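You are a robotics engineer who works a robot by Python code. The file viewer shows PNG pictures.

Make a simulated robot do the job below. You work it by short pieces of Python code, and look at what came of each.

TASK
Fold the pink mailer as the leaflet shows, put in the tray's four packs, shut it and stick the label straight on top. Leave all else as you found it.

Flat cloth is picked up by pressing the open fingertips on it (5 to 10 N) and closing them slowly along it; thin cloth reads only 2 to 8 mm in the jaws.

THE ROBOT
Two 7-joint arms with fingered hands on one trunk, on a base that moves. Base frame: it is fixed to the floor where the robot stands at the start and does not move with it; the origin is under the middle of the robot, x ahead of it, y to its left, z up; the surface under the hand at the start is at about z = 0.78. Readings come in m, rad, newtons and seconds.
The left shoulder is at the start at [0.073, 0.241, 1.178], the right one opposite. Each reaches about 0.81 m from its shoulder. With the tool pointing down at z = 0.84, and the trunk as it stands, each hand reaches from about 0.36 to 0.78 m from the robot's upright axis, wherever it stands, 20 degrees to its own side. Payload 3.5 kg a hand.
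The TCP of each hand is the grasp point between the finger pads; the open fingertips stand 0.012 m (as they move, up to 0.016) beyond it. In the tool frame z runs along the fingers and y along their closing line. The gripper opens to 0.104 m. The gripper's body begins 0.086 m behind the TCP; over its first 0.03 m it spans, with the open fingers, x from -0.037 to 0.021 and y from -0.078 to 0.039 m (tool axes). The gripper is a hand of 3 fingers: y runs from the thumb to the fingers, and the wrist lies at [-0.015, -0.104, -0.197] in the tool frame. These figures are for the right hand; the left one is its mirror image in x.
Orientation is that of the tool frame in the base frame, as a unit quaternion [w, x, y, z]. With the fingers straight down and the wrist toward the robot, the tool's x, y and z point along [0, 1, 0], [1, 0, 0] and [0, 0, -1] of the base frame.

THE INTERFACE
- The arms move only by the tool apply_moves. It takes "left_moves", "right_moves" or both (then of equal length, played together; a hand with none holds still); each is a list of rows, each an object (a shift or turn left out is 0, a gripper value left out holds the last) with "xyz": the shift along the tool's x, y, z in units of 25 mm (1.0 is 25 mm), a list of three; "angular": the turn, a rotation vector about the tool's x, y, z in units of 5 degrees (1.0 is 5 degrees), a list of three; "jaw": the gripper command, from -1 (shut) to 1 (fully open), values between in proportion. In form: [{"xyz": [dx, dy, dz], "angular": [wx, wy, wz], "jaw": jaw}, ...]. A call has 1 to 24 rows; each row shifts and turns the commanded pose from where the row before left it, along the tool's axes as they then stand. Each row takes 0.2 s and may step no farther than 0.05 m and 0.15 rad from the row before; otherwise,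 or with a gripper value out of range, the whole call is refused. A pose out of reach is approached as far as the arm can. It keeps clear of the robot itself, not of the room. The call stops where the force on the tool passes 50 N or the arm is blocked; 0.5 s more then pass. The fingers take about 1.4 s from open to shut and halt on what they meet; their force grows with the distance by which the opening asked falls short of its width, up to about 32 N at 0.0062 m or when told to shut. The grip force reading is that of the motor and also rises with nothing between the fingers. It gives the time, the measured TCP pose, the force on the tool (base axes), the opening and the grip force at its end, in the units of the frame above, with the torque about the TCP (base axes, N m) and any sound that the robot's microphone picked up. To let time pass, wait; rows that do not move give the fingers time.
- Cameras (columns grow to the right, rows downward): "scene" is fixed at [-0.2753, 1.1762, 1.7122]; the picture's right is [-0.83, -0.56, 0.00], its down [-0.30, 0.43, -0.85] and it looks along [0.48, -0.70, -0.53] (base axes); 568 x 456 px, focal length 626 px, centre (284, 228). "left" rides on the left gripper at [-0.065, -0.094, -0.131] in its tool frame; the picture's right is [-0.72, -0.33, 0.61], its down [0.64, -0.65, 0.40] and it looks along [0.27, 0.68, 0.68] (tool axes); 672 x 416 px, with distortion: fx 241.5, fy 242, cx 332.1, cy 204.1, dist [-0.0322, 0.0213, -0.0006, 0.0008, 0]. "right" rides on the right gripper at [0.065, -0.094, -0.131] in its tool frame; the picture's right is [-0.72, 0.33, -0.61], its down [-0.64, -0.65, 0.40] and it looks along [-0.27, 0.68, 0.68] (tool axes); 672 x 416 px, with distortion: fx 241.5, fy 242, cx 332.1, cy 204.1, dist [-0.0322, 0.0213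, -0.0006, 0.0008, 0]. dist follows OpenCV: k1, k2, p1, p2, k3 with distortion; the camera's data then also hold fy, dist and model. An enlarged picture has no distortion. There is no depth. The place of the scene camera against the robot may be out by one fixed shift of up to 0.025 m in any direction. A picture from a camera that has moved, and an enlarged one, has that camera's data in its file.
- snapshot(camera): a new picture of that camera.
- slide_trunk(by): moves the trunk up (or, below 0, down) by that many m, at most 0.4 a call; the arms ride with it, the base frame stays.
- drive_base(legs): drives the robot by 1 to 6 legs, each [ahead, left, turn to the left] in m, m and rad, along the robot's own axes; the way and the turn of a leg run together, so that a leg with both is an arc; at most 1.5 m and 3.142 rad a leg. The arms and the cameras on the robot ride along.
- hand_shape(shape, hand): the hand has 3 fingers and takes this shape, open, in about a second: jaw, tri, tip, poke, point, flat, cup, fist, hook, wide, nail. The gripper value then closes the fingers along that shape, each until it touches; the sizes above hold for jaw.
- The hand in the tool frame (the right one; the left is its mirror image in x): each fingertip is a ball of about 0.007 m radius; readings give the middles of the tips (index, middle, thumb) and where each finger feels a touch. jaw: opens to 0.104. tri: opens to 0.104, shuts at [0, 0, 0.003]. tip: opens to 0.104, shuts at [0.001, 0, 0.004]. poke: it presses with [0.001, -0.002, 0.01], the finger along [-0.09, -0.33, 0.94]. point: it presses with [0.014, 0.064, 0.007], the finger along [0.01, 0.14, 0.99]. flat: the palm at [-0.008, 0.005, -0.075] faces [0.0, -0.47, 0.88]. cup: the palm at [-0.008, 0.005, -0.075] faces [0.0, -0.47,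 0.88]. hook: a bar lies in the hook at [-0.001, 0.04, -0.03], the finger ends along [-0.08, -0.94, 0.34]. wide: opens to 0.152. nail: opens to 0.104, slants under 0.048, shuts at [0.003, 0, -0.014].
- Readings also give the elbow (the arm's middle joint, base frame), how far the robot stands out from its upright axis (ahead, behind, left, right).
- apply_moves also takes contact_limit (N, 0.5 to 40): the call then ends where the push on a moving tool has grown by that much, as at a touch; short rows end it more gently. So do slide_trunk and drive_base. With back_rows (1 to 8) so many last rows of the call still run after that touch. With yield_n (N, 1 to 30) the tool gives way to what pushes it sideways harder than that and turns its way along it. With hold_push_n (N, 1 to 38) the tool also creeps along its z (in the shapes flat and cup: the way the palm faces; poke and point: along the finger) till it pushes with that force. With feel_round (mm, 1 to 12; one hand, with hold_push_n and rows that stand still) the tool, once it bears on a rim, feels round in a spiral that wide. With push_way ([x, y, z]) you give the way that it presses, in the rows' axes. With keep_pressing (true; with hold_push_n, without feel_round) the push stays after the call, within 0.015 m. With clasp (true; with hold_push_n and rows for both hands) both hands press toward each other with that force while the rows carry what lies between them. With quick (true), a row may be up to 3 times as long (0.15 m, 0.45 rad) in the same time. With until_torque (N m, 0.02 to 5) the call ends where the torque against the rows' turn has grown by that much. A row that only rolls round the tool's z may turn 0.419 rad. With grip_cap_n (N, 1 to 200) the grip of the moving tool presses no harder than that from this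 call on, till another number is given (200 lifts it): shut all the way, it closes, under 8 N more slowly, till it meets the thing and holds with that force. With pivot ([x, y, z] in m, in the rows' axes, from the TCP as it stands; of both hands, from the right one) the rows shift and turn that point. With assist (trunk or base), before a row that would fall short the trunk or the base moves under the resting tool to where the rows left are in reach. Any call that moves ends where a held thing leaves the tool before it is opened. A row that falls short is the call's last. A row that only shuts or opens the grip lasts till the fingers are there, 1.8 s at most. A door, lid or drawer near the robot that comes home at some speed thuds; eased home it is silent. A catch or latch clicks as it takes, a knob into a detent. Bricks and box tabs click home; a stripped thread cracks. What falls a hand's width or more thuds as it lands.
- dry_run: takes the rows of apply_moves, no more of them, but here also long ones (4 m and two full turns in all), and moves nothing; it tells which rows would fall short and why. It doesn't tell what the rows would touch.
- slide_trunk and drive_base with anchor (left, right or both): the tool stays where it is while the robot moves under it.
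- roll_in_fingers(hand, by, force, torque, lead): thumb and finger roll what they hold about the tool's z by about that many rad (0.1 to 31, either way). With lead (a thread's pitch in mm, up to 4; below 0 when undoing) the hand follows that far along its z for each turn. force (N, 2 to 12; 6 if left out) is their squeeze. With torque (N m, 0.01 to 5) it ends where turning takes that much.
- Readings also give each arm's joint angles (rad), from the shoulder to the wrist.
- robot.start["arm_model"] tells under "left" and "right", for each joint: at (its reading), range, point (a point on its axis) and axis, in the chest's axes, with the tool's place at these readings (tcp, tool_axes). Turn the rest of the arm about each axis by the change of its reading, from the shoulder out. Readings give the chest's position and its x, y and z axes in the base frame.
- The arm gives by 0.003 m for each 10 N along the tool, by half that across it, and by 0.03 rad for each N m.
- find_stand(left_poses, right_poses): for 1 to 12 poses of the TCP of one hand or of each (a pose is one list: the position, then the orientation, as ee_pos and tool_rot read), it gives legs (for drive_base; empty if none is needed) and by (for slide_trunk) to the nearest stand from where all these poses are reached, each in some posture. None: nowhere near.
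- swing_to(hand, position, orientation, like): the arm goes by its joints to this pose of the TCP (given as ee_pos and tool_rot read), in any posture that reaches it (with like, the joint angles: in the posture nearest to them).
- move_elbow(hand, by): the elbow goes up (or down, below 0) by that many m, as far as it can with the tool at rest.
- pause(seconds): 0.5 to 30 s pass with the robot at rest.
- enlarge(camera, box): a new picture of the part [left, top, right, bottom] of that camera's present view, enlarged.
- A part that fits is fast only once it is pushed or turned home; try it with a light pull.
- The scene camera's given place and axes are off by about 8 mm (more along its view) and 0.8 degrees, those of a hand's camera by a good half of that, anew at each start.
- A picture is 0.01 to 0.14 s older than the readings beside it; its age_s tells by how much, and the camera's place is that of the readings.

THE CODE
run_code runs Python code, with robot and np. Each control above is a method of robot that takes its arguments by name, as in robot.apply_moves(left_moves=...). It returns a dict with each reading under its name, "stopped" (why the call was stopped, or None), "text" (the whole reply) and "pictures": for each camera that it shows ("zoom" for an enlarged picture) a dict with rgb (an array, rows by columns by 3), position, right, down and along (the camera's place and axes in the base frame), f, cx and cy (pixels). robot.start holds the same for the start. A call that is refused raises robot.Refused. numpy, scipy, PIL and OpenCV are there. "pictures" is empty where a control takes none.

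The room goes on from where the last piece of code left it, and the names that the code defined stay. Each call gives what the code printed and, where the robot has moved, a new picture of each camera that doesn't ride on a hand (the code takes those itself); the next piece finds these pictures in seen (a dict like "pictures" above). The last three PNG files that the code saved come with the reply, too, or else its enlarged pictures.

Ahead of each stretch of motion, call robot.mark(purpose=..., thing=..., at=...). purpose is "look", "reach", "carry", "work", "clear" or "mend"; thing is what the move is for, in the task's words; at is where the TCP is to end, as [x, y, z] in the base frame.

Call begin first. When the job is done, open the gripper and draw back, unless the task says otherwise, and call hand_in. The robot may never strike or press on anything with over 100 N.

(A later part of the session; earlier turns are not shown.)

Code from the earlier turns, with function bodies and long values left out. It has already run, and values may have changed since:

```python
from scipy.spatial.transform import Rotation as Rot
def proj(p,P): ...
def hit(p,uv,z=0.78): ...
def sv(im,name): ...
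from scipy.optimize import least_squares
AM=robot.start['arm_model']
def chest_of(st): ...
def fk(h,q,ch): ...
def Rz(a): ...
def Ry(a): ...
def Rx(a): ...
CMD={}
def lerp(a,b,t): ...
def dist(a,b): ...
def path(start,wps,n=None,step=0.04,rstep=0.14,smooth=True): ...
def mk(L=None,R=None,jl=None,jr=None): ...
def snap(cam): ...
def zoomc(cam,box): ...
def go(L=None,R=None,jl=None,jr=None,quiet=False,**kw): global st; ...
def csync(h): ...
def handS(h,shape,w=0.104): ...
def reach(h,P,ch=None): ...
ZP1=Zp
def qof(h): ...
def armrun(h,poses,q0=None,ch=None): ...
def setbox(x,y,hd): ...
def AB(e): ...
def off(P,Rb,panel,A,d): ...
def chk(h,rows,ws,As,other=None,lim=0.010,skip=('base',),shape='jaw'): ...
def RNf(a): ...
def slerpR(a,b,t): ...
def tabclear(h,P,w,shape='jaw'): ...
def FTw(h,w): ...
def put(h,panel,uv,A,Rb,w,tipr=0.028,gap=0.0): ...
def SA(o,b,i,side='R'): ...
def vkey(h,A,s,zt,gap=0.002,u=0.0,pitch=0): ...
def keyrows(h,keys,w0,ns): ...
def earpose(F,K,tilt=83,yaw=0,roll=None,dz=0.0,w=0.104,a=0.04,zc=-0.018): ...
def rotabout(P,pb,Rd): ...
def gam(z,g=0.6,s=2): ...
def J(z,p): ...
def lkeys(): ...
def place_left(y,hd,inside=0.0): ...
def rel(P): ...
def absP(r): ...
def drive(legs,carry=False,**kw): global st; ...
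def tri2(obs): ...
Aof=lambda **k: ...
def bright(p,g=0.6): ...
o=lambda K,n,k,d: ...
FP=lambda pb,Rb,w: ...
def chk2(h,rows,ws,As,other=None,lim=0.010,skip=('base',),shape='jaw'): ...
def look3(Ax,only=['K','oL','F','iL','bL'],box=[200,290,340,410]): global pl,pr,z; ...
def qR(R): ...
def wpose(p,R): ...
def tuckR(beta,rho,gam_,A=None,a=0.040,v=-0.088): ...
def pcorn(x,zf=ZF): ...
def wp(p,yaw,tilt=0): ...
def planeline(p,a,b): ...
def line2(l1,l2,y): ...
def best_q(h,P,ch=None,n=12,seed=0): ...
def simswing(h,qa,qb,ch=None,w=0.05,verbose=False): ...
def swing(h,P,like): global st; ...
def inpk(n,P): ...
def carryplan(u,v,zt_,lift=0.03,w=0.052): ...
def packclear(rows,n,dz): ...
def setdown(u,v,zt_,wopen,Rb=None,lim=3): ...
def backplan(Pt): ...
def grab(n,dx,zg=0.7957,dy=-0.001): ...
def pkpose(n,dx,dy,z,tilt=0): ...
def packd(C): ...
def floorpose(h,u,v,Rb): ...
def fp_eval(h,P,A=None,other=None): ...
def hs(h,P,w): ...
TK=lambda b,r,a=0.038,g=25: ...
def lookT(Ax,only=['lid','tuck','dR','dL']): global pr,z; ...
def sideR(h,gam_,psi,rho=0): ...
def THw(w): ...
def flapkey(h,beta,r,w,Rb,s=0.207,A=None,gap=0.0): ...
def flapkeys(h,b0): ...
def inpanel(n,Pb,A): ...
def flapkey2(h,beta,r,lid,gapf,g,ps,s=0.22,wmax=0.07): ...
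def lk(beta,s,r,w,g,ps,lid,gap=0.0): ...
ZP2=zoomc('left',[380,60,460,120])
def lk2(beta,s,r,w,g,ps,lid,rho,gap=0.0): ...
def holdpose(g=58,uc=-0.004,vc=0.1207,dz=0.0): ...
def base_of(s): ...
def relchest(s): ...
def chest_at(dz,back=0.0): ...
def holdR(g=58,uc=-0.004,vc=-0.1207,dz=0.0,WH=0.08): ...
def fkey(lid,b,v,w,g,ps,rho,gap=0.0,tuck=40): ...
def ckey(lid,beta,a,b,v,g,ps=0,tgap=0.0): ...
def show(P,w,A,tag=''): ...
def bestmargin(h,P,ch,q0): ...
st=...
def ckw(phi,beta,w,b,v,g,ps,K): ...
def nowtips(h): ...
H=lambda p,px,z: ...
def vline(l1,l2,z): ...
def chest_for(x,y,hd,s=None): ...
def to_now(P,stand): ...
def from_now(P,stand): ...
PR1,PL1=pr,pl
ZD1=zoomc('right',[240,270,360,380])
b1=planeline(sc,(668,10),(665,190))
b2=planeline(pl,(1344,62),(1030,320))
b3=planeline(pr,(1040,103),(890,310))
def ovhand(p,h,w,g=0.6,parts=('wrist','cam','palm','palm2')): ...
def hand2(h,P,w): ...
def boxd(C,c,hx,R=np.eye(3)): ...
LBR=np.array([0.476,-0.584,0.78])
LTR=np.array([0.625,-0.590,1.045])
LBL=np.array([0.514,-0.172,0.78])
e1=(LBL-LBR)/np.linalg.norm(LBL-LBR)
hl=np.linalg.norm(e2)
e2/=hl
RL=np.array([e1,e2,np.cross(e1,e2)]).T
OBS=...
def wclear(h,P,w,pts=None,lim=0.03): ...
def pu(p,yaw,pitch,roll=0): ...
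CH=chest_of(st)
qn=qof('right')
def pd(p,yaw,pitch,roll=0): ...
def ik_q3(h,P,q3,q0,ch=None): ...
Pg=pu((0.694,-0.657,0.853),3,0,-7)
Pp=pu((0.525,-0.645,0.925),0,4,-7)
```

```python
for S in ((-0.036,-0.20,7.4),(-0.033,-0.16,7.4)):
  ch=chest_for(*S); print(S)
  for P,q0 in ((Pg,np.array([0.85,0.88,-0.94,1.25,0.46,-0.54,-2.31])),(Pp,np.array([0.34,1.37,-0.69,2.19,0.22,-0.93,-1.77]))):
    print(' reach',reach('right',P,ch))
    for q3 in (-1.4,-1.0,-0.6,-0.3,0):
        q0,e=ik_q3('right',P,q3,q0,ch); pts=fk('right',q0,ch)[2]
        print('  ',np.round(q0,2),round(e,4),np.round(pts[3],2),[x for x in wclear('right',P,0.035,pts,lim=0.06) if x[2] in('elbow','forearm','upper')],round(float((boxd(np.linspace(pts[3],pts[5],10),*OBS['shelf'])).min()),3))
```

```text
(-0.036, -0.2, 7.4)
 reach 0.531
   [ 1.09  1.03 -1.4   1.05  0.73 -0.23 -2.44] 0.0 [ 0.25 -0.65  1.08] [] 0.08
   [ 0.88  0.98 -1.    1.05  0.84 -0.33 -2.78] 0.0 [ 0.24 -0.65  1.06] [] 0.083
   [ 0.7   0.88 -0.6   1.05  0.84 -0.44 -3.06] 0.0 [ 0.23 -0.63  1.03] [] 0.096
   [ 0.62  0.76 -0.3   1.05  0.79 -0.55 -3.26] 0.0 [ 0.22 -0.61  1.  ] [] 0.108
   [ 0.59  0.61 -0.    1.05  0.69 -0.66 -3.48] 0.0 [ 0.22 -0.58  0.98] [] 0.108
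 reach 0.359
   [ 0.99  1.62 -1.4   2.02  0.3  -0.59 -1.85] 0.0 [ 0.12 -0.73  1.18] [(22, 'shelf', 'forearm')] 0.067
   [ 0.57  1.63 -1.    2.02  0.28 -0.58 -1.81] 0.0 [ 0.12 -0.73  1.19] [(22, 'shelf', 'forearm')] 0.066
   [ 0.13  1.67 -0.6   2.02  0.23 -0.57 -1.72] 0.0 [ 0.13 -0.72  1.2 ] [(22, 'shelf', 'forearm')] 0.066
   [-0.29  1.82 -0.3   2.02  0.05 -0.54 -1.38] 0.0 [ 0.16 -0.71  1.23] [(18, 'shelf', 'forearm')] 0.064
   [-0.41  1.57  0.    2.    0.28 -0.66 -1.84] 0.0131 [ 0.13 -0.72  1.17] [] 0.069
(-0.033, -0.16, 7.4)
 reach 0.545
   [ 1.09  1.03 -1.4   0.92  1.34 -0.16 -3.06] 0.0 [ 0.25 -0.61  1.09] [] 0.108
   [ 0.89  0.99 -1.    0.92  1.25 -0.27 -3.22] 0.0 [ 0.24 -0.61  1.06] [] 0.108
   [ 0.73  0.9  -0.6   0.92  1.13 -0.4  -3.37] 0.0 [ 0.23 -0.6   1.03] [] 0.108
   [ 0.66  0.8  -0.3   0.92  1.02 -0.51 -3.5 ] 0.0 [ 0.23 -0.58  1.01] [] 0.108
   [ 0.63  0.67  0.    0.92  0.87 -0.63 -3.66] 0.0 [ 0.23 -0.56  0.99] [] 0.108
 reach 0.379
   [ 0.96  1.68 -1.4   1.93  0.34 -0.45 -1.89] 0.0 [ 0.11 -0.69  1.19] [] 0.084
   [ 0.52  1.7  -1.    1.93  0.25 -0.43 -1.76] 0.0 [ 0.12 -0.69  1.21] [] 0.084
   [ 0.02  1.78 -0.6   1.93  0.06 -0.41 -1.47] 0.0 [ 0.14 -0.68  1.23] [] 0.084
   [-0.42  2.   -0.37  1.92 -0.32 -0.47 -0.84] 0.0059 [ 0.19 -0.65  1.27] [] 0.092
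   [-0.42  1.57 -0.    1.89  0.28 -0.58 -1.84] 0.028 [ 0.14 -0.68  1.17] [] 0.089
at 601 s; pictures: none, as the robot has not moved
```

```python
def torso_d(pts,ch):
    C=np.r_[np.linspace(pts[3],pts[5],8),np.linspace(pts[2],pts[3],6)[2:]]; return round(float(boxd(C,ch[0]+ch[1]@np.array([0,0,-0.15]),(0.125,0.175,0.22),ch[1]).min()-0.055),3)
for S in ((-0.0452,-0.2892,7.4),(-0.039,-0.23,7.4)):
  ch=chest_for(*S); print(S)
  for P,q0 in ((pu((0.694,-0.657,0.853),1,0,-3),np.array([0.61,0.23,0.3,1.21,0.27,-0.82,2.73])),(pu((0.60,-0.652,0.875),0,0,-3),np.array([0.3,0.3,0.3,1.8,0.28,-1.1,2.9])),(pu((0.51,-0.625,0.915),-2,0,0),np.array([0.11,0.34,0.3,2.14,0.28,-1.32,3.1]))):
    print(' reach',reach('right',P,ch),wclear('right',P,0.035))
    for q3 in (0.2,0.35,0.5,0.65,0.8):
        q0,e=ik_q3('right',P,q3,q0,ch); pts=fk('right',q0,ch)[2]
        print('  ',np.round(q0,2),round(e,4),np.round(pts[3],2),'torso',torso_d(pts,ch),[x for x in wclear('right',P,0.035,pts,lim=0.06) if x[2] in('elbow','forearm','upper')])
print(np.array(AM['right']['range']))
```

```text
(-0.0452, -0.2892, 7.4)
 reach 0.51 [(11, 'leaflet', 'ring'), (14, 'shelf', 'cam'), (17, 'disp', 'index'), (18, 'table', 'middle')]
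   [ 0.6   0.3   0.2   1.21  0.32 -0.81  2.89] 0.0 [ 0.22 -0.59  0.94] torso 0.064 [(47, 'shirt', 'elbow')]
   [ 0.63  0.2   0.35  1.21  0.27 -0.84  2.75] 0.0 [ 0.23 -0.57  0.94] torso 0.049 [(45, 'shirt', 'elbow')]
   [ 0.67  0.11  0.5   1.21  0.21 -0.87  2.61] 0.0 [ 0.24 -0.54  0.94] torso 0.035 [(46, 'shirt', 'elbow')]
   [ 0.72  0.02  0.65  1.21  0.15 -0.89  2.47] 0.0 [ 0.24 -0.52  0.95] torso 0.024 [(53, 'shirt', 'elbow')]
   [ 0.79 -0.05  0.8   1.21  0.09 -0.9   2.33] 0.0 [ 0.26 -0.5   0.96] torso 0.015 []
 reach 0.418 [(13, 'shelf', 'cam')]
   [ 0.25  0.37  0.2   1.74  0.31 -0.98  3.13] 0.0 [ 0.13 -0.62  0.91] torso 0.075 []
   [ 0.3   0.19  0.35  1.74  0.28 -1.04  2.91] 0.0 [ 0.14 -0.58  0.9 ] torso 0.048 []
   [ 0.37  0.04  0.5   1.74  0.24 -1.09  2.7 ] 0.0 [ 0.15 -0.53  0.9 ] torso 0.023 []
   [ 0.46 -0.1   0.65  1.74  0.19 -1.12  2.52] 0.0 [ 0.17 -0.49  0.91] torso -0.0 []
   [ 0.56 -0.21  0.8   1.74  0.14 -1.15  2.34] 0.0 [ 0.19 -0.46  0.92] torso -0.017 []
 reach 0.317 [(20, 'leaflet', 'middle'), (29, 'shirt', 'middle')]
   [-0.03  0.44  0.2   2.19  0.28 -1.15  3.42] 0.0 [ 0.06 -0.65  0.92] torso 0.087 []
   [ 0.05  0.16  0.35  2.19  0.26 -1.23  3.1 ] 0.0 [ 0.07 -0.58  0.89] torso 0.043 []
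   [ 0.16 -0.07  0.5   2.19  0.23 -1.3   2.82] 0.0 [ 0.09 -0.51  0.89] torso 0.002 []
   [ 0.28 -0.25  0.65  2.19  0.18 -1.35  2.58] 0.0 [ 0.11 -0.45  0.9 ] torso -0.049 []
   [ 0.41 -0.39  0.8   2.19  0.14 -1.38  2.39] 0.0 [ 0.14 -0.41  0.91] torso -0.061 []
(-0.039, -0.23, 7.4)
 reach 0.522 [(11, 'leaflet', 'ring'), (14, 'shelf', 'cam'), (17, 'disp', 'index'), (18, 'table', 'middle')]
   [ 0.6   0.43  0.2   1.12  0.52 -0.77  2.79] 0.0 [ 0.23 -0.57  0.96] torso 0.086 []
   [ 0.62  0.34  0.35  1.12  0.45 -0.82  2.66] 0.0 [ 0.23 -0.55  0.95] torso 0.073 [(55, 'shirt', 'elbow')]
   [ 0.67  0.25  0.5   1.12  0.38 -0.86  2.53] 0.0 [ 0.24 -0.53  0.95] torso 0.06 [(54, 'shirt', 'elbow')]
   [ 0.72  0.17  0.65  1.12  0.3  -0.9   2.41] 0.0 [ 0.25 -0.5   0.95] torso 0.049 [(58, 'shirt', 'elbow')]
   [ 0.78  0.1   0.8   1.12  0.23 -0.92  2.28] 0.0 [ 0.26 -0.48  0.96] torso 0.039 []
 reach 0.433 [(13, 'shelf', 'cam')]
   [ 0.19  0.57  0.2   1.67  0.51 -0.88  3.15] 0.0 [ 0.13 -0.62  0.94] torso 0.107 []
   [ 0.24  0.4   0.35  1.67  0.48 -0.97  2.93] 0.0 [ 0.14 -0.58  0.92] torso 0.083 []
   [ 0.32  0.24  0.5   1.67  0.42 -1.05  2.73] 0.0 [ 0.15 -0.53  0.91] torso 0.058 []
   [ 0.41  0.1   0.65  1.67  0.36 -1.12  2.54] 0.0 [ 0.17 -0.49  0.9 ] torso 0.035 [(37, 'shirt', 'elbow')]
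   [ 0.51 -0.02  0.8   1.67  0.29 -1.18  2.37] 0.0 [ 0.19 -0.46  0.91] torso 0.016 [(31, 'shirt', 'elbow')]
 reach 0.333 [(20, 'leaflet', 'middle'), (29, 'shirt', 'middle')]
   [-0.26  0.92  0.2   2.13  0.41 -0.87  3.81] 0.0 [ 0.05 -0.71  1.01] torso 0.151 []
   [-0.13  0.55  0.35  2.13  0.47 -1.04  3.36] 0.0 [ 0.05 -0.63  0.94] torso 0.106 []
   [ 0.02  0.26  0.5   2.13  0.46 -1.2   3.02] 0.0 [ 0.07 -0.55  0.9 ] torso 0.061 []
   [ 0.17  0.04  0.65  2.13  0.4  -1.32  2.74] 0.0 [ 0.1  -0.48  0.89] torso 0.024 []
   [ 0.31 -0.13  0.8   2.13  0.34 -1.41  2.52] 0.0 [ 0.13 -0.43  0.89] torso -0.008 [(56, 'table', 'elbow')]
[[-1.1519  2.9671]
 [-0.4014  2.5656]
 [-2.5656  2.5656]
 [ 0.0349  2.5133]
 [-2.8623  2.8623]
 [-2.0071  2.0071]
 [-3.002   3.002 ]]
at 601 s; pictures: none, as the robot has not moved
```

```python
S2=(-0.035,-0.195,7.4); ch2=chest_for(*S2)
P0=from_now(CMD['right'],S2)
Pp=pu((0.52,-0.63,0.93),0,6,-18); Pm=pu((0.615,-0.653,0.878),2,2,-10); Pg=pu((0.694,-0.657,0.853),3,0,-7)
print(np.degrees(dist(P0,Pp)[1]),Rot.from_matrix(Pp[1]@P0[1].T).as_rotvec())
mid=lerp(P0,Pp,0.5); mid=(mid[0]+np.array([-0.012,0,0.025]),mid[1])
rows=path(P0,[mid,Pp],n=21)+path(Pp,[Pm],n=5)+path(Pm,[Pg],n=4)
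rr=armrun('right',rows,q0=qof('right'),ch=ch2)
for i,(r,P) in enumerate(zip(rr,rows)):
    if i%2==0 or i>20: print(i,np.round(r['q'],2),round(r['m'],2),r['j'],round(r['ep'],4),np.round(r['pts'][3],2),reach('right',P,ch2),wclear('right',P,0.038,r['pts'],lim=0.035)[:3])
```

```text
164.58674534225955 [ 2.7104  0.0272 -0.9511]
0 [-0.3   0.36  0.24  2.18 -0.35 -0.16  0.89] 0.33 3 0.0 [-0.01 -0.55  0.92] 0.319 []
2 [-0.27  0.24  0.29  2.19 -0.27 -0.2   0.98] 0.33 3 0.0 [-0.01 -0.52  0.91] 0.318 []
4 [-0.23  0.14  0.34  2.2  -0.2  -0.28  1.07] 0.31 3 0.0 [-0.01 -0.49  0.9 ] 0.315 []
6 [-0.18  0.04  0.39  2.23 -0.13 -0.39  1.17] 0.29 3 0.0 [ 0.   -0.46  0.89] 0.309 []
8 [-0.11 -0.05  0.45  2.25 -0.07 -0.53  1.27] 0.26 3 0.0 [ 0.02 -0.43  0.89] 0.302 []
10 [-0.02 -0.13  0.52  2.27 -0.03 -0.69  1.37] 0.24 3 0.0 [ 0.04 -0.4   0.89] 0.297 []
12 [ 0.09 -0.19  0.6   2.26 -0.01 -0.84  1.49] 0.21 1 0.0 [ 0.07 -0.38  0.89] 0.301 []
14 [ 0.2  -0.23  0.68  2.24  0.01 -1.    1.62] 0.17 1 0.0 [ 0.1  -0.37  0.89] 0.306 [(35, 'leaflet', 'middle')]
16 [ 0.33 -0.24  0.77  2.21  0.02 -1.17  1.76] 0.16 1 0.0 [ 0.14 -0.36  0.9 ] 0.314 [(31, 'leaflet', 'middle')]
18 [ 0.45 -0.22  0.87  2.16  0.04 -1.33  1.9 ] 0.18 1 0.0 [ 0.17 -0.36  0.91] 0.325 [(29, 'leaflet', 'middle')]
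20 [ 0.56 -0.19  0.96  2.09  0.05 -1.48  2.05] 0.21 1 0.0 [ 0.2  -0.37  0.92] 0.341 [(31, 'leaflet', 'middle')]
21 [ 0.59 -0.17  0.97  2.    0.07 -1.43  2.05] 0.23 1 0.0 [ 0.21 -0.38  0.92] 0.363 [(28, 'leaflet', 'thumb')]
22 [ 0.62 -0.14  0.98  1.9   0.09 -1.37  2.06] 0.26 1 0.0 [ 0.22 -0.39  0.93] 0.386 [(28, 'leaflet', 'thumb')]
23 [ 0.65 -0.11  0.99  1.79  0.11 -1.32  2.05] 0.29 1 0.0 [ 0.23 -0.39  0.93] 0.408 [(30, 'leaflet', 'thumb')]
24 [ 0.68 -0.08  1.    1.68  0.14 -1.26  2.05] 0.33 1 0.0 [ 0.24 -0.4   0.93] 0.431 [(30, 'shelf', 'cam'), (34, 'leaflet', 'thumb')]
25 [ 0.71 -0.04  1.01  1.56  0.16 -1.21  2.04] 0.36 1 0.0 [ 0.24 -0.41  0.94] 0.454 [(23, 'shelf', 'cam'), (34, 'leaflet', 'palm2')]
26 [ 0.75 -0.    1.01  1.45  0.16 -1.15  2.04] 0.4 1 0.0 [ 0.25 -0.42  0.95] 0.473 [(22, 'shelf', 'cam'), (31, 'leaflet', 'palm2')]
27 [ 0.78  0.03  1.01  1.33  0.17 -1.08  2.04] 0.43 1 0.0 [ 0.26 -0.43  0.96] 0.493 [(20, 'shelf', 'cam'), (24, 'leaflet', 'ring'), (29, 'table', 'middle')]
28 [ 0.83  0.07  1.    1.2   0.18 -1.02  2.03] 0.48 1 0.0 [ 0.27 -0.44  0.96] 0.512 [(14, 'leaflet', 'ring'), (18, 'shelf', 'cam'), (23, 'table', 'middle')]
29 [ 0.87  0.12  1.    1.04  0.19 -0.94  2.02] 0.53 1 0.0 [ 0.29 -0.46  0.98] 0.532 [(12, 'leaflet', 'ring'), (16, 'disp', 'index'), (16, 'table', 'middle')]
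at 601 s; pictures: none, as the robot has not moved
```

```python
csync('right'); P0=CMD['right']
Pp=pu((0.525,-0.63,0.925),3,6,-32); Pm=pu((0.615,-0.653,0.878),4,2,-15); Pg=pu((0.694,-0.657,0.853),4,0,-8)
print(np.degrees(dist(P0,Pp)[1]))
mid=lerp(P0,Pp,0.5); mid=(mid[0]+np.array([-0.005,0,0.015]),mid[1])
rowsA=path(P0,[mid,Pp],n=19); rows=rowsA+path(Pp,[Pm],n=5)+path(Pm,[Pg],n=4)
q=qof('right')
for i,P in enumerate(rows):
    q,e=ik_q3('right',P,0.21+0.14*min(1,i/18),q); pts=fk('right',q,CH)[2]
    if i%2==0 or i>17: print(i,np.round(q,2),round(e,4),np.round(pts[3],2),torso_d(pts,CH),reach('right',P),wclear('right',P,0.038,pts,lim=0.035)[:3])
d=robot.dry_run(**mk(None,rowsA+[Pm,Pg])[0]); print(d['text'][:300])
```

```text
149.97184531878034
0 [-0.3   0.38  0.21  2.18 -0.53 -0.18  1.08] 0.0 [-0.02 -0.65  0.92] 0.078 0.32 []
2 [-0.26  0.27  0.23  2.18 -0.54 -0.24  1.24] 0.0 [-0.02 -0.61  0.91] 0.059 0.321 []
4 [-0.21  0.16  0.24  2.18 -0.51 -0.32  1.36] 0.0 [-0.01 -0.58  0.9 ] 0.041 0.319 []
6 [-0.17  0.07  0.26  2.2  -0.47 -0.42  1.48] 0.0 [-0.   -0.55  0.89] 0.025 0.316 []
8 [-0.11 -0.01  0.27  2.21 -0.44 -0.55  1.6 ] 0.0 [ 0.01 -0.53  0.89] 0.012 0.312 []
10 [-0.05 -0.07  0.29  2.22 -0.41 -0.68  1.75] 0.0 [ 0.03 -0.51  0.89] -0.002 0.311 []
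12 [ 0.01 -0.1   0.3   2.21 -0.38 -0.82  1.92] 0.0 [ 0.04 -0.5   0.88] -0.012 0.312 []
14 [ 0.07 -0.1   0.32  2.2  -0.33 -0.97  2.1 ] 0.0 [ 0.06 -0.49  0.88] -0.012 0.315 []
16 [ 0.13 -0.08  0.33  2.19 -0.25 -1.13  2.3 ] 0.0 [ 0.08 -0.5   0.88] -0.004 0.318 [(32, 'leaflet', 'thumb')]
18 [ 0.18 -0.03  0.35  2.17 -0.14 -1.26  2.52] 0.0 [ 0.1  -0.51  0.89] 0.01 0.324 [(30, 'leaflet', 'thumb')]
19 [ 0.21  0.02  0.35  2.08 -0.08 -1.23  2.59] 0.0 [ 0.11 -0.53  0.89] 0.019 0.344 [(21, 'leaflet', 'thumb')]
20 [ 0.25  0.07  0.35  1.99 -0.02 -1.19  2.64] 0.0 [ 0.12 -0.54  0.89] 0.026 0.365 [(22, 'leaflet', 'thumb')]
21 [ 0.28  0.11  0.35  1.9   0.04 -1.15  2.67] 0.0 [ 0.13 -0.55  0.89] 0.033 0.386 [(26, 'leaflet', 'thumb')]
22 [ 0.32  0.14  0.35  1.8   0.1  -1.1   2.7 ] 0.0 [ 0.14 -0.56  0.9 ] 0.039 0.407 [(32, 'leaflet', 'thumb')]
23 [ 0.36  0.17  0.35  1.69  0.16 -1.04  2.72] 0.0 [ 0.16 -0.57  0.9 ] 0.044 0.428 [(29, 'shelf', 'cam')]
24 [ 0.42  0.17  0.35  1.59  0.19 -1.    2.71] 0.0 [ 0.17 -0.57  0.91] 0.045 0.449 [(26, 'shelf', 'cam'), (33, 'leaflet', 'palm2')]
25 [ 0.48  0.18  0.35  1.47  0.21 -0.94  2.7 ] 0.0 [ 0.19 -0.57  0.92] 0.046 0.469 [(23, 'shelf', 'cam'), (24, 'leaflet', 'ring'), (29, 'table', 'middle')]
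26 [ 0.55  0.19  0.35  1.35  0.24 -0.89  2.68] 0.0 [ 0.21 -0.57  0.93] 0.048 0.49 [(15, 'leaflet', 'ring'), (20, 'shelf', 'cam'), (22, 'table', 'middle')]
27 [ 0.62  0.2   0.35  1.21  0.27 -0.83  2.65] 0.0 [ 0.23 -0.57  0.94] 0.05 0.51 [(13, 'leaflet', 'ring'), (16, 'disp', 'index'), (16, 'table', 'middle')]
every row is in reach
right fingertips at the last pose, as now bent (base frame): [[0.699, -0.666, 0.827], [0.698, -0.649, 0.824], [0.697, -0.652, 0.88]]
at 601 s; pictures: scene
```

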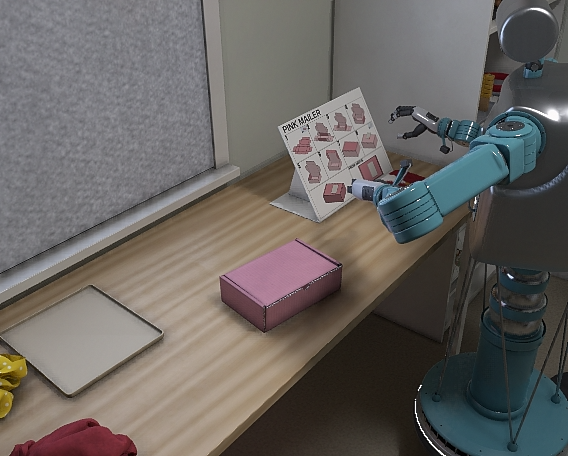

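```python
WR=np.array([-0.015,-0.104,-0.197])
p_,R_,pts=fk('right',qof('right'),CH); k7=R_.T@(pts[6]-pts[5]); k7/=np.linalg.norm(k7); print(np.round(k7,3),np.round(R_.T@(pts[5]-p_),3))
def rollpath(Pa,Pb,n,k=k7,ref=WR,ease=False):
    a0=Pa[1]@k; a1=Pb[1]@k; ax=np.cross(a0,a1); ang=np.arctan2(np.linalg.norm(ax),a0@a1); ax/=np.linalg.norm(ax)
    Sw=Rot.from_rotvec(ax*ang).as_matrix(); tw=Rot.from_matrix((Sw@Pa[1]).T@Pb[1]).as_rotvec()@k
    w0=Pa[0]+Pa[1]@ref; w1=Pb[0]+Pb[1]@ref; out=[]
    for i in range(1,n+1):
        t=i/n; R=Rot.from_rotvec(ax*ang*t).as_matrix()@Pa[1]@Rot.from_rotvec(k*tw*t).as_matrix(); out.append((w0+(w1-w0)*t-R@ref,R))
    return out,np.degrees(tw),np.degrees(ang)
Pp=pu((0.525,-0.637,0.925),3,6,-28)
rowsA,tw,an=rollpath(P0,Pp,19); print(tw,an,max(dist(a,b)[1] for a,b in zip([P0]+rowsA,rowsA)))
q=qof('right'); worst=99
for i,P in enumerate(rowsA):
    q,e=ik_q3('right',P,0.21+0.12*min(1,i/18),q); pts=fk('right',q,CH)[2]; c=wclear('right',P,0.038,pts,lim=0.04); worst=min([worst]+[x[0] for x in c])
    if i%2==0: print(i,np.round(q,2),np.round(pts[3],2),torso_d(pts,CH),np.round(P[0],3),c[:3])
d=robot.dry_run(**mk(None,rowsA)[0]); print(d['text'][:100],worst)
if 'every row' in d['text'] and worst>=18:
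    robot.mark(purpose='reach',thing='label',at=Pg[0].tolist())
    go(R=rowsA); print(qof('right'),st['right_elbow'])
    PR2=snap('right'); sv(gam(PR2,0.55,2),'a.png')
    uv=proj(PR2,np.array([0.74,-0.65,0.84])); print(uv)
    ZD2=zoomc('right',[int(uv[0]-75),int(uv[1]-55),int(uv[0]+75),int(uv[1]+55)]); sv(gam(ZD2,0.55,2),'b.png')
    PL2=snap('left'); sv(gam(PL2,0.6,2),'c.png')
```

```text
[0.    0.602 0.798] [-0.015 -0.104 -0.197]
151.331301105455 48.06106855600975 0.14584347386016458
0 [-0.29  0.42  0.21  2.19 -0.24 -0.21  0.84] [-0.01 -0.66  0.93] 0.085 [ 0.481 -0.574  0.938] []
2 [-0.24  0.39  0.22  2.19 -0.01 -0.33  0.86] [-0.   -0.65  0.92] 0.079 [ 0.488 -0.571  0.934] []
4 [-0.2   0.35  0.24  2.19  0.08 -0.46  1.02] [ 0.01 -0.64  0.91] 0.073 [ 0.495 -0.57   0.933] [(34, 'leaflet', 'middle')]
6 [-0.15  0.31  0.25  2.19  0.12 -0.59  1.22] [ 0.02 -0.62  0.91] 0.067 [ 0.502 -0.572  0.934] [(25, 'leaflet', 'middle')]
8 [-0.1   0.27  0.26  2.19  0.12 -0.72  1.44] [ 0.03 -0.61  0.9 ] 0.06 [ 0.509 -0.577  0.934] [(19, 'leaflet', 'middle')]
10 [-0.04  0.23  0.28  2.19  0.11 -0.84  1.68] [ 0.04 -0.6   0.89] 0.054 [ 0.516 -0.584  0.935] [(15, 'leaflet', 'middle')]
12 [ 0.01  0.19  0.29  2.19  0.09 -0.97  1.92] [ 0.06 -0.58  0.89] 0.047 [ 0.522 -0.595  0.935] [(16, 'leaflet', 'middle')]
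14 [ 0.06  0.15  0.3   2.18  0.05 -1.08  2.16] [ 0.07 -0.57  0.89] 0.041 [ 0.526 -0.608  0.933] [(22, 'leaflet', 'middle')]
16 [ 0.11  0.12  0.32  2.17  0.   -1.2   2.4 ] [ 0.08 -0.56  0.89] 0.034 [ 0.527 -0.622  0.93 ] [(27, 'leaflet', 'thumb')]
18 [ 0.17  0.08  0.33  2.16 -0.05 -1.31  2.65] [ 0.1  -0.55  0.89] 0.028 [ 0.525 -0.637  0.925] [(35, 'leaflet', 'thumb')]
every row is in reach
right fingertips at the last pose, as now bent (base frame): [[0.528, -0.654,  15
at 601 s; pictures: scene
```

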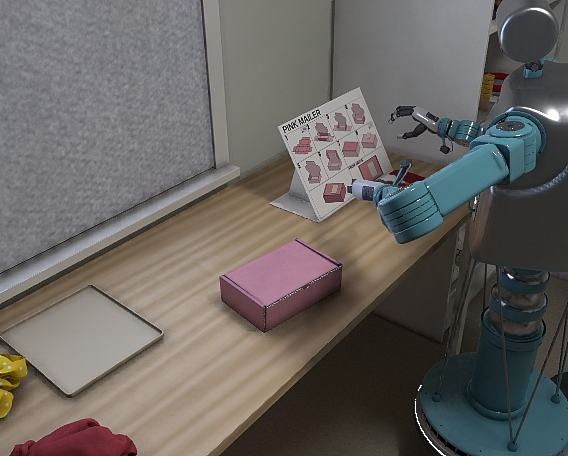

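```python
rowsA=[(p+np.sin(np.pi*(i+1)/19)*np.array([-0.010,-0.022,0.003]),R) for i,(p,R) in enumerate(rowsA)]
q=qof('right'); worst=99
for i,P in enumerate(rowsA):
    q,e=ik_q3('right',P,0.21+0.12*min(1,i/18),q); pts=fk('right',q,CH)[2]; c=wclear('right',P,0.038,pts,lim=0.04); worst=min([worst]+[x[0] for x in c])
d=robot.dry_run(**mk(None,rowsA)[0]); print(d['text'][:30],worst)
if 'every row' in d['text'] and worst>=22:
    robot.mark(purpose='reach',thing='label',at=Pg[0].tolist())
    go(R=rowsA); print(qof('right'),st['right_elbow'])
    PR2=snap('right'); sv(gam(PR2,0.55,2),'a.png')
    uv=proj(PR2,np.array([0.74,-0.65,0.84])); print(uv)
    ZD2=zoomc('right',[int(uv[0]-75),int(uv[1]-55),int(uv[0]+75),int(uv[1]+55)]); sv(gam(ZD2,0.55,2),'b.png')
    PL2=snap('left'); sv(gam(PL2,0.6,2),'c.png')
```

```text
every row is in reach
right fi 33
t 605.2 stopped: None
right tcp [ 0.3111 -0.759   0.1457] err [1.3 1.3 0.7] 0.29 F [-0.2  1.   0.1] w 0.0376 gf 0.1 elb [-0.13 -0.78  0.11]
   tips [[318.8, -775.8, 125.2], [313.3, -761.1, 115.1], [312.1, -744.5, 170.1]]
   >> right joints allow a turn about the tool's z of: [1.571, -4.887]
[ 0.169  0.091  0.323  2.155 -0.045 -1.302  2.658] [0.096, -0.548, 0.8875]
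[258.9926 260.1632]
at 605 s; pictures: scene, a.png, b.png, c.png
```

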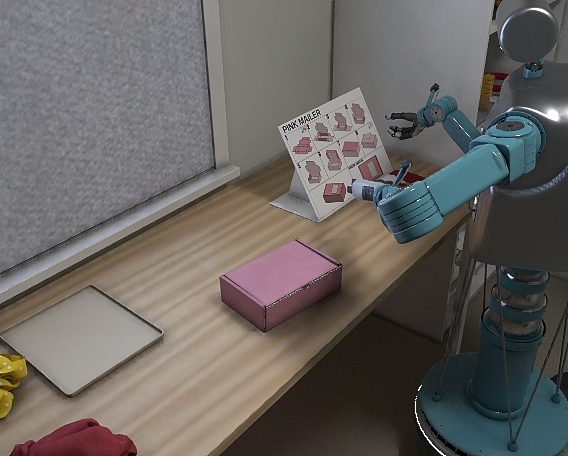

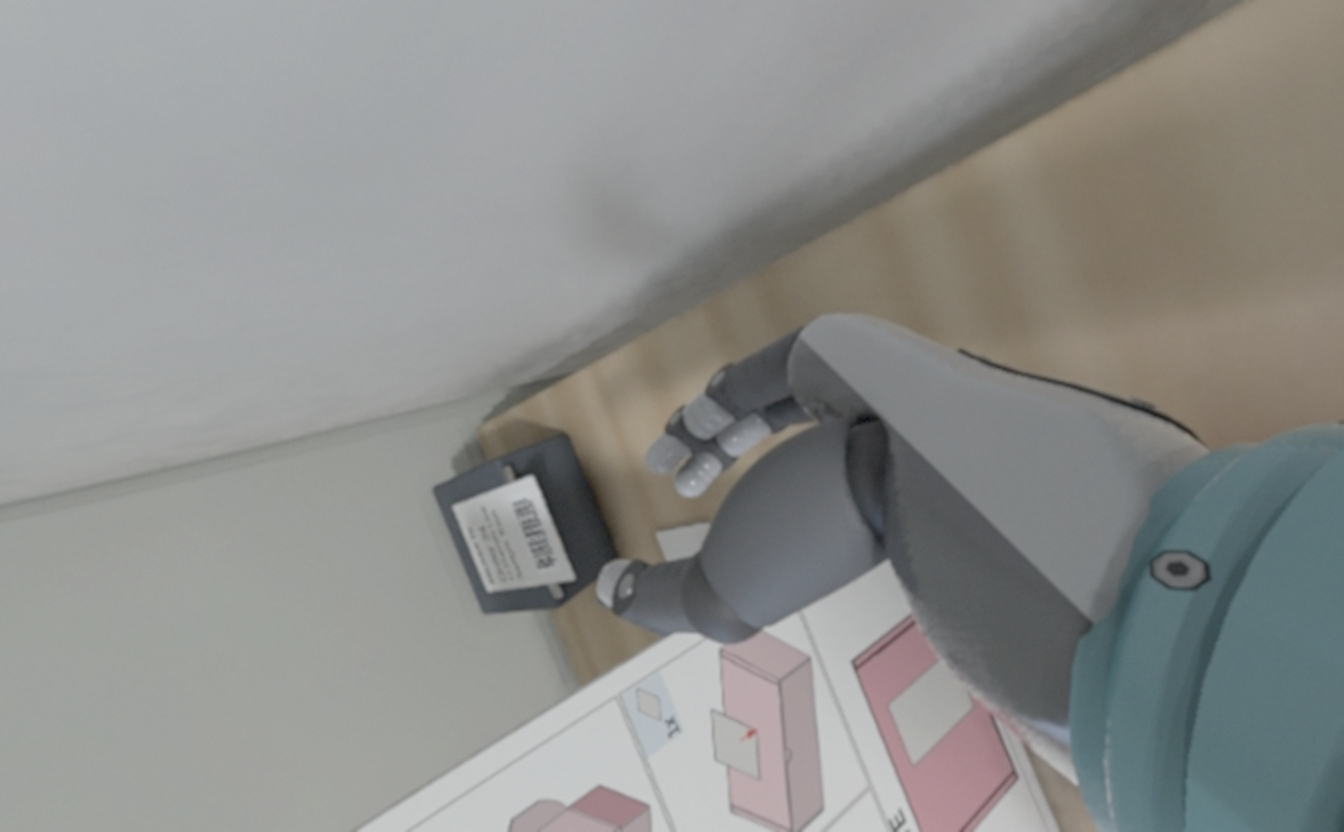

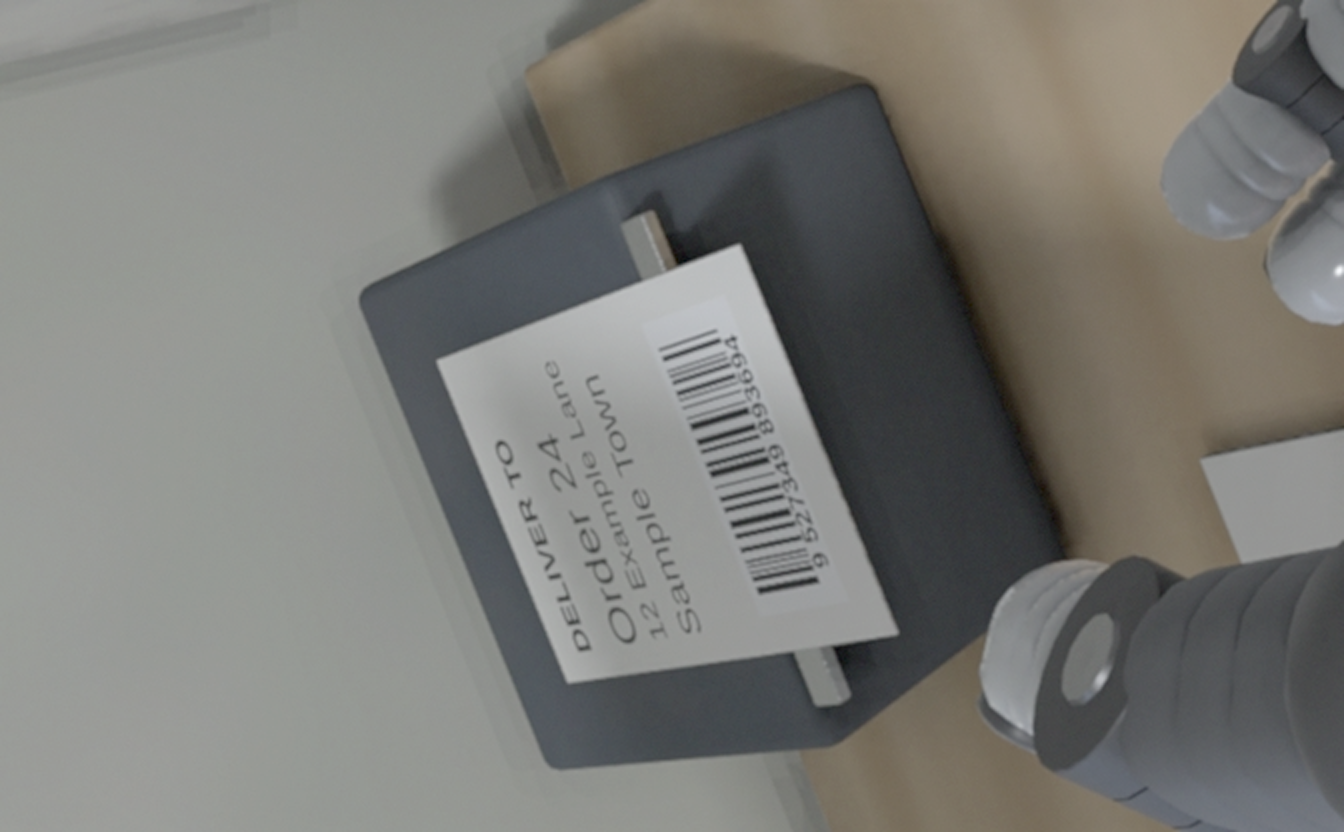

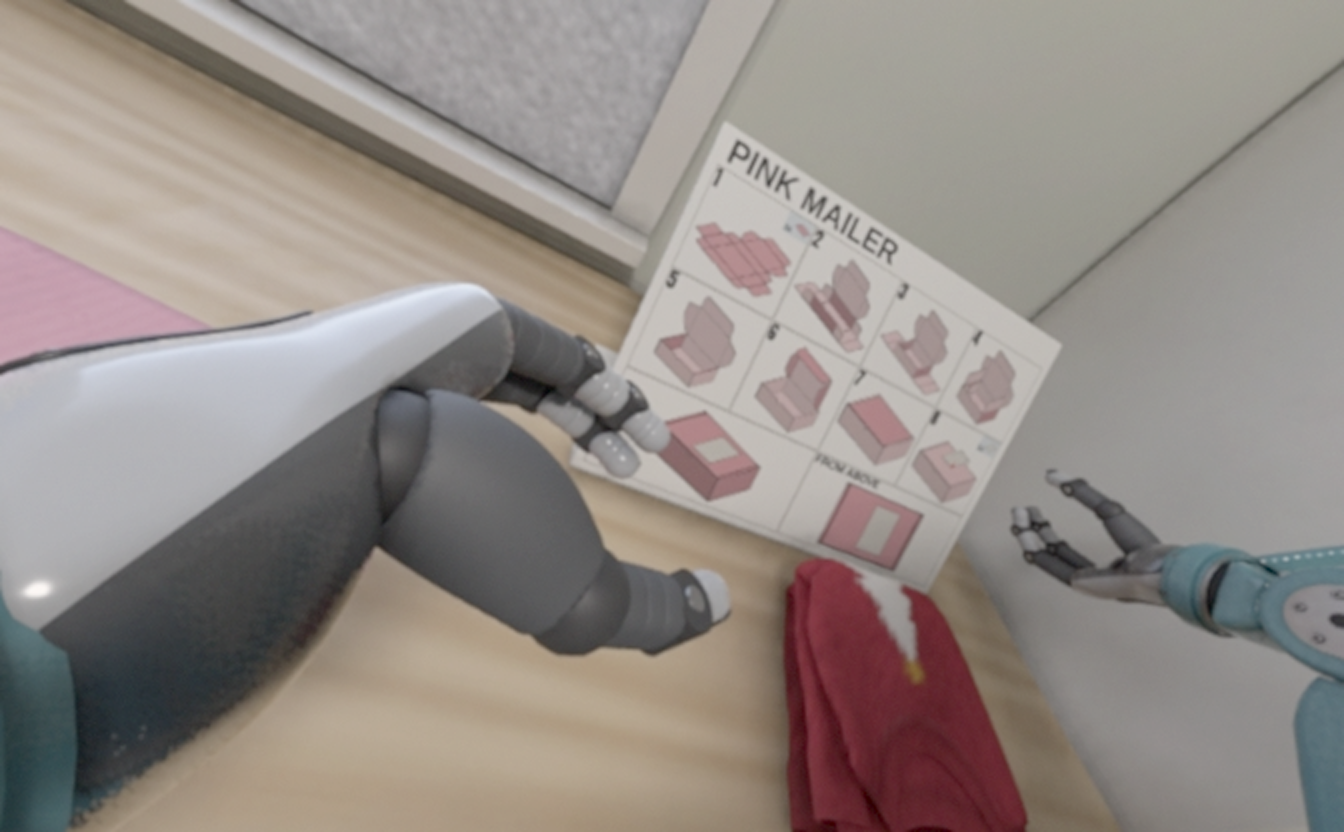

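```python
print('NR',tri2([(ZD2,(741,244)),(ZD1,(731,393))]))
print('FR',tri2([(ZD2,(438,361)),(ZP2,(617,241)),(ZP1,(924,379))]),'FL',tri2([(ZD2,(567,683)),(ZP2,(517,254)),(ZP1,(888,307))]))
print('lipR',tri2([(ZD2,(655,212)),(ZD1,(755,388))]),'dispBR',H(ZD2,(876,88),0.78),tri2([(ZD2,(876,88)),(ZD1,(568,687))]))
for z_ in (0.849,0.852,0.855):
    c=[hit(ZD2,np.array(px)/2,z_) for px in ((741,244),(898,634),(567,683),(438,361))]
    print(z_,np.round(c,3).tolist(),'w',np.round([np.linalg.norm(c[0]-c[1]),np.linalg.norm(c[2]-c[3])],4),'l',np.round([np.linalg.norm(c[1]-c[2]),np.linalg.norm(c[0]-c[3])],4),'lip',H(ZD2,(653,211),z_-0.002),H(ZD2,(845,685),z_-0.002))
lc=planeline(PR2,(600,678),(358,830)); ld=planeline(PR2,(890,560),(600,678))
lb=planeline(PL1,(1061,346),(928,592)); la=planeline(PR1,(645,470),(425,830))
print('leaf edge',[ (vline(la,lc,z_).tolist(),vline(lb,lc,z_).tolist()) for z_ in (0.86,0.95)],'base corner',H(ZD2,(1201,460),0.783))
b4=planeline(PR2,(20,508),(440,408)); print('shelf back',vline(b4,b3,1.0),vline(b4,b2,1.0),vline(b4,b1,1.0))
print('table edge',H(PR2,(480,425),0.78),H(PR2,(800,250),0.78),H(PR2,(1240,5),0.78))
```

```text
NR (array([ 0.6743, -0.6759,  0.8563]), [1.6, 1.6])
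FR (array([ 0.7972, -0.6833,  0.8564]), [2.8, 2.2, 3.6]) FL (array([ 0.8023, -0.6068,  0.8565]), [2.2, 1.8, 2.6])
lipR (array([ 0.695 , -0.6886,  0.8556]), [1.4, 1.4]) dispBR [ 0.712 -0.696  0.78 ] (array([ 0.7035, -0.6974,  0.7851]), [2.4, 2.4])
0.849 [[0.686, -0.675, 0.849], [0.693, -0.597, 0.849], [0.812, -0.605, 0.849], [0.805, -0.684, 0.849]] w [0.0787 0.0788] l [0.1199 0.1195] lip [ 0.71  -0.689  0.847] [ 0.718 -0.589  0.847]
0.852 [[0.682, -0.675, 0.852], [0.688, -0.598, 0.852], [0.806, -0.606, 0.852], [0.8, -0.683, 0.852]] w [0.0776 0.0777] l [0.1182 0.1178] lip [ 0.705 -0.689  0.85 ] [ 0.713 -0.59   0.85 ]
0.855 [[0.678, -0.675, 0.855], [0.684, -0.599, 0.855], [0.8, -0.607, 0.855], [0.794, -0.683, 0.855]] w [0.0764 0.0765] l [0.1165 0.1161] lip [ 0.701 -0.688  0.853] [ 0.709 -0.591  0.853]
leaf edge [([0.517, -0.585, 0.86], [0.52, -0.584, 0.86]), ([0.573, -0.587, 0.95], [0.572, -0.588, 0.95])] base corner [ 0.667 -0.595  0.783]
shelf back [ 0.846 -0.781  1.   ] [ 0.837 -0.779  1.   ] [ 0.832 -0.778  1.   ]
table edge [ 0.825 -0.748  0.78 ] [ 0.476 -0.721  0.78 ] [ 0.312 -0.709  0.78 ]
at 605 s; pictures: none, as the robot has not moved
```

```python
OBS['disp']=((0.767,-0.645,0.817),(0.055,0.054,0.037),Rz(-4)); OBS['lip']=((0.709,-0.640,0.851),(0.005,0.05,0.003),Rz(-4))
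for yc in (-0.640,-0.648,-0.655):
    for roll in (-5,-10):
        best=None
        for yaw in np.arange(-4,18,1.0):
            c=[x for x in wclear('right',pu((0.687,yc,0.855),yaw,0,roll),0.03,lim=0.05) if x[1] in('leaflet','shelf')]
            if best is None or c[0][0]>best[0]: best=(c[0][0],yaw,c[:3])
        print(yc,roll,best)
Pg=pu((0.687,-0.650,0.855),6,0,-8); Pm=pu((0.625,-0.654,0.866),6,1,-12)
rows=path(CMD['right'],[Pm],n=6); q=qof('right'); worst=99
for i,P in enumerate(rows+[Pg]):
    q,e=ik_q3('right',P,0.33,q); pts=fk('right',q,CH)[2]; c=wclear('right',P,0.038,pts,lim=0.035); print(np.round(q,2),np.round(pts[3],2),c[:3])
    if i<6: worst=min([worst]+[x[0] for x in c])
if worst>=14:
    go(R=rows); print(qof('right'),st['right_elbow'])
    PR3=snap('right'); sv(gam(PR3,0.55,2),'a.png')
    uv=proj(PR3,np.array([0.73,-0.645,0.85])); print(uv)
    ZD3=zoomc('right',[int(uv[0]-105),int(uv[1]-70),int(uv[0]+115),int(uv[1]+70)]); sv(gam(ZD3,0.55,2),'b.png')
    z=zoomc('left',[420,200,672,380]); sv(gam(z,0.6,2),'c.png')
```

```text
-0.64 -5 (13, np.float64(9.0), [(13, 'leaflet', 'ring'), (15, 'shelf', 'cam')])
-0.64 -10 (17, np.float64(13.0), [(17, 'shelf', 'cam'), (18, 'leaflet', 'ring')])
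-0.648 -5 (13, np.float64(6.0), [(13, 'leaflet', 'ring'), (14, 'shelf', 'cam')])
-0.648 -10 (15, np.float64(9.0), [(15, 'leaflet', 'ring'), (17, 'shelf', 'cam')])
-0.655 -5 (13, np.float64(3.0), [(13, 'leaflet', 'ring'), (14, 'shelf', 'cam')])
-0.655 -10 (15, np.float64(6.0), [(15, 'leaflet', 'ring'), (17, 'shelf', 'cam')])
[ 0.2   0.11  0.33  2.08 -0.   -1.26  2.68] [ 0.11 -0.55  0.89] [(27, 'leaflet', 'thumb')]
[ 0.23  0.14  0.33  1.99  0.05 -1.21  2.7 ] [ 0.12 -0.56  0.89] [(28, 'leaflet', 'thumb')]
[ 0.26  0.16  0.33  1.9   0.11 -1.15  2.72] [ 0.13 -0.57  0.9 ] [(29, 'leaflet', 'thumb')]
[ 0.29  0.18  0.33  1.81  0.16 -1.09  2.73] [ 0.14 -0.57  0.9 ] [(34, 'leaflet', 'thumb'), (34, 'shelf', 'cam')]
[ 0.33  0.2   0.33  1.71  0.21 -1.04  2.72] [ 0.15 -0.58  0.9 ] [(26, 'shelf', 'cam')]
[ 0.37  0.22  0.33  1.6   0.27 -0.98  2.71] [ 0.16 -0.58  0.91] [(18, 'shelf', 'cam'), (29, 'table', 'middle')]
[ 0.59  0.21  0.33  1.25  0.31 -0.85  2.64] [ 0.22 -0.57  0.94] [(12, 'disp', 'index'), (12, 'leaflet', 'ring'), (14, 'lip', 'index')]
t 607.4 stopped: None
right tcp [ 0.4107 -0.7519  0.0855] err [-0.1  0.1 -0.5] 0.16 F [-0.1  0.3 -0.3] w 0.0376 gf 0.0 elb [-0.06 -0.78  0.12]
   tips [[418.6, -761.9, 61.0], [412.4, -745.2, 55.6], [411.7, -745.0, 113.0]]
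   >> right joints allow a turn about the tool's z of: [2.269, -1.047]
[ 0.403  0.147  0.403  1.602  0.248 -1.     2.621] [0.1665, -0.5611, 0.9046]
[272.9706 270.6541]
at 607 s; pictures: scene, a.png, b.png, c.png
```

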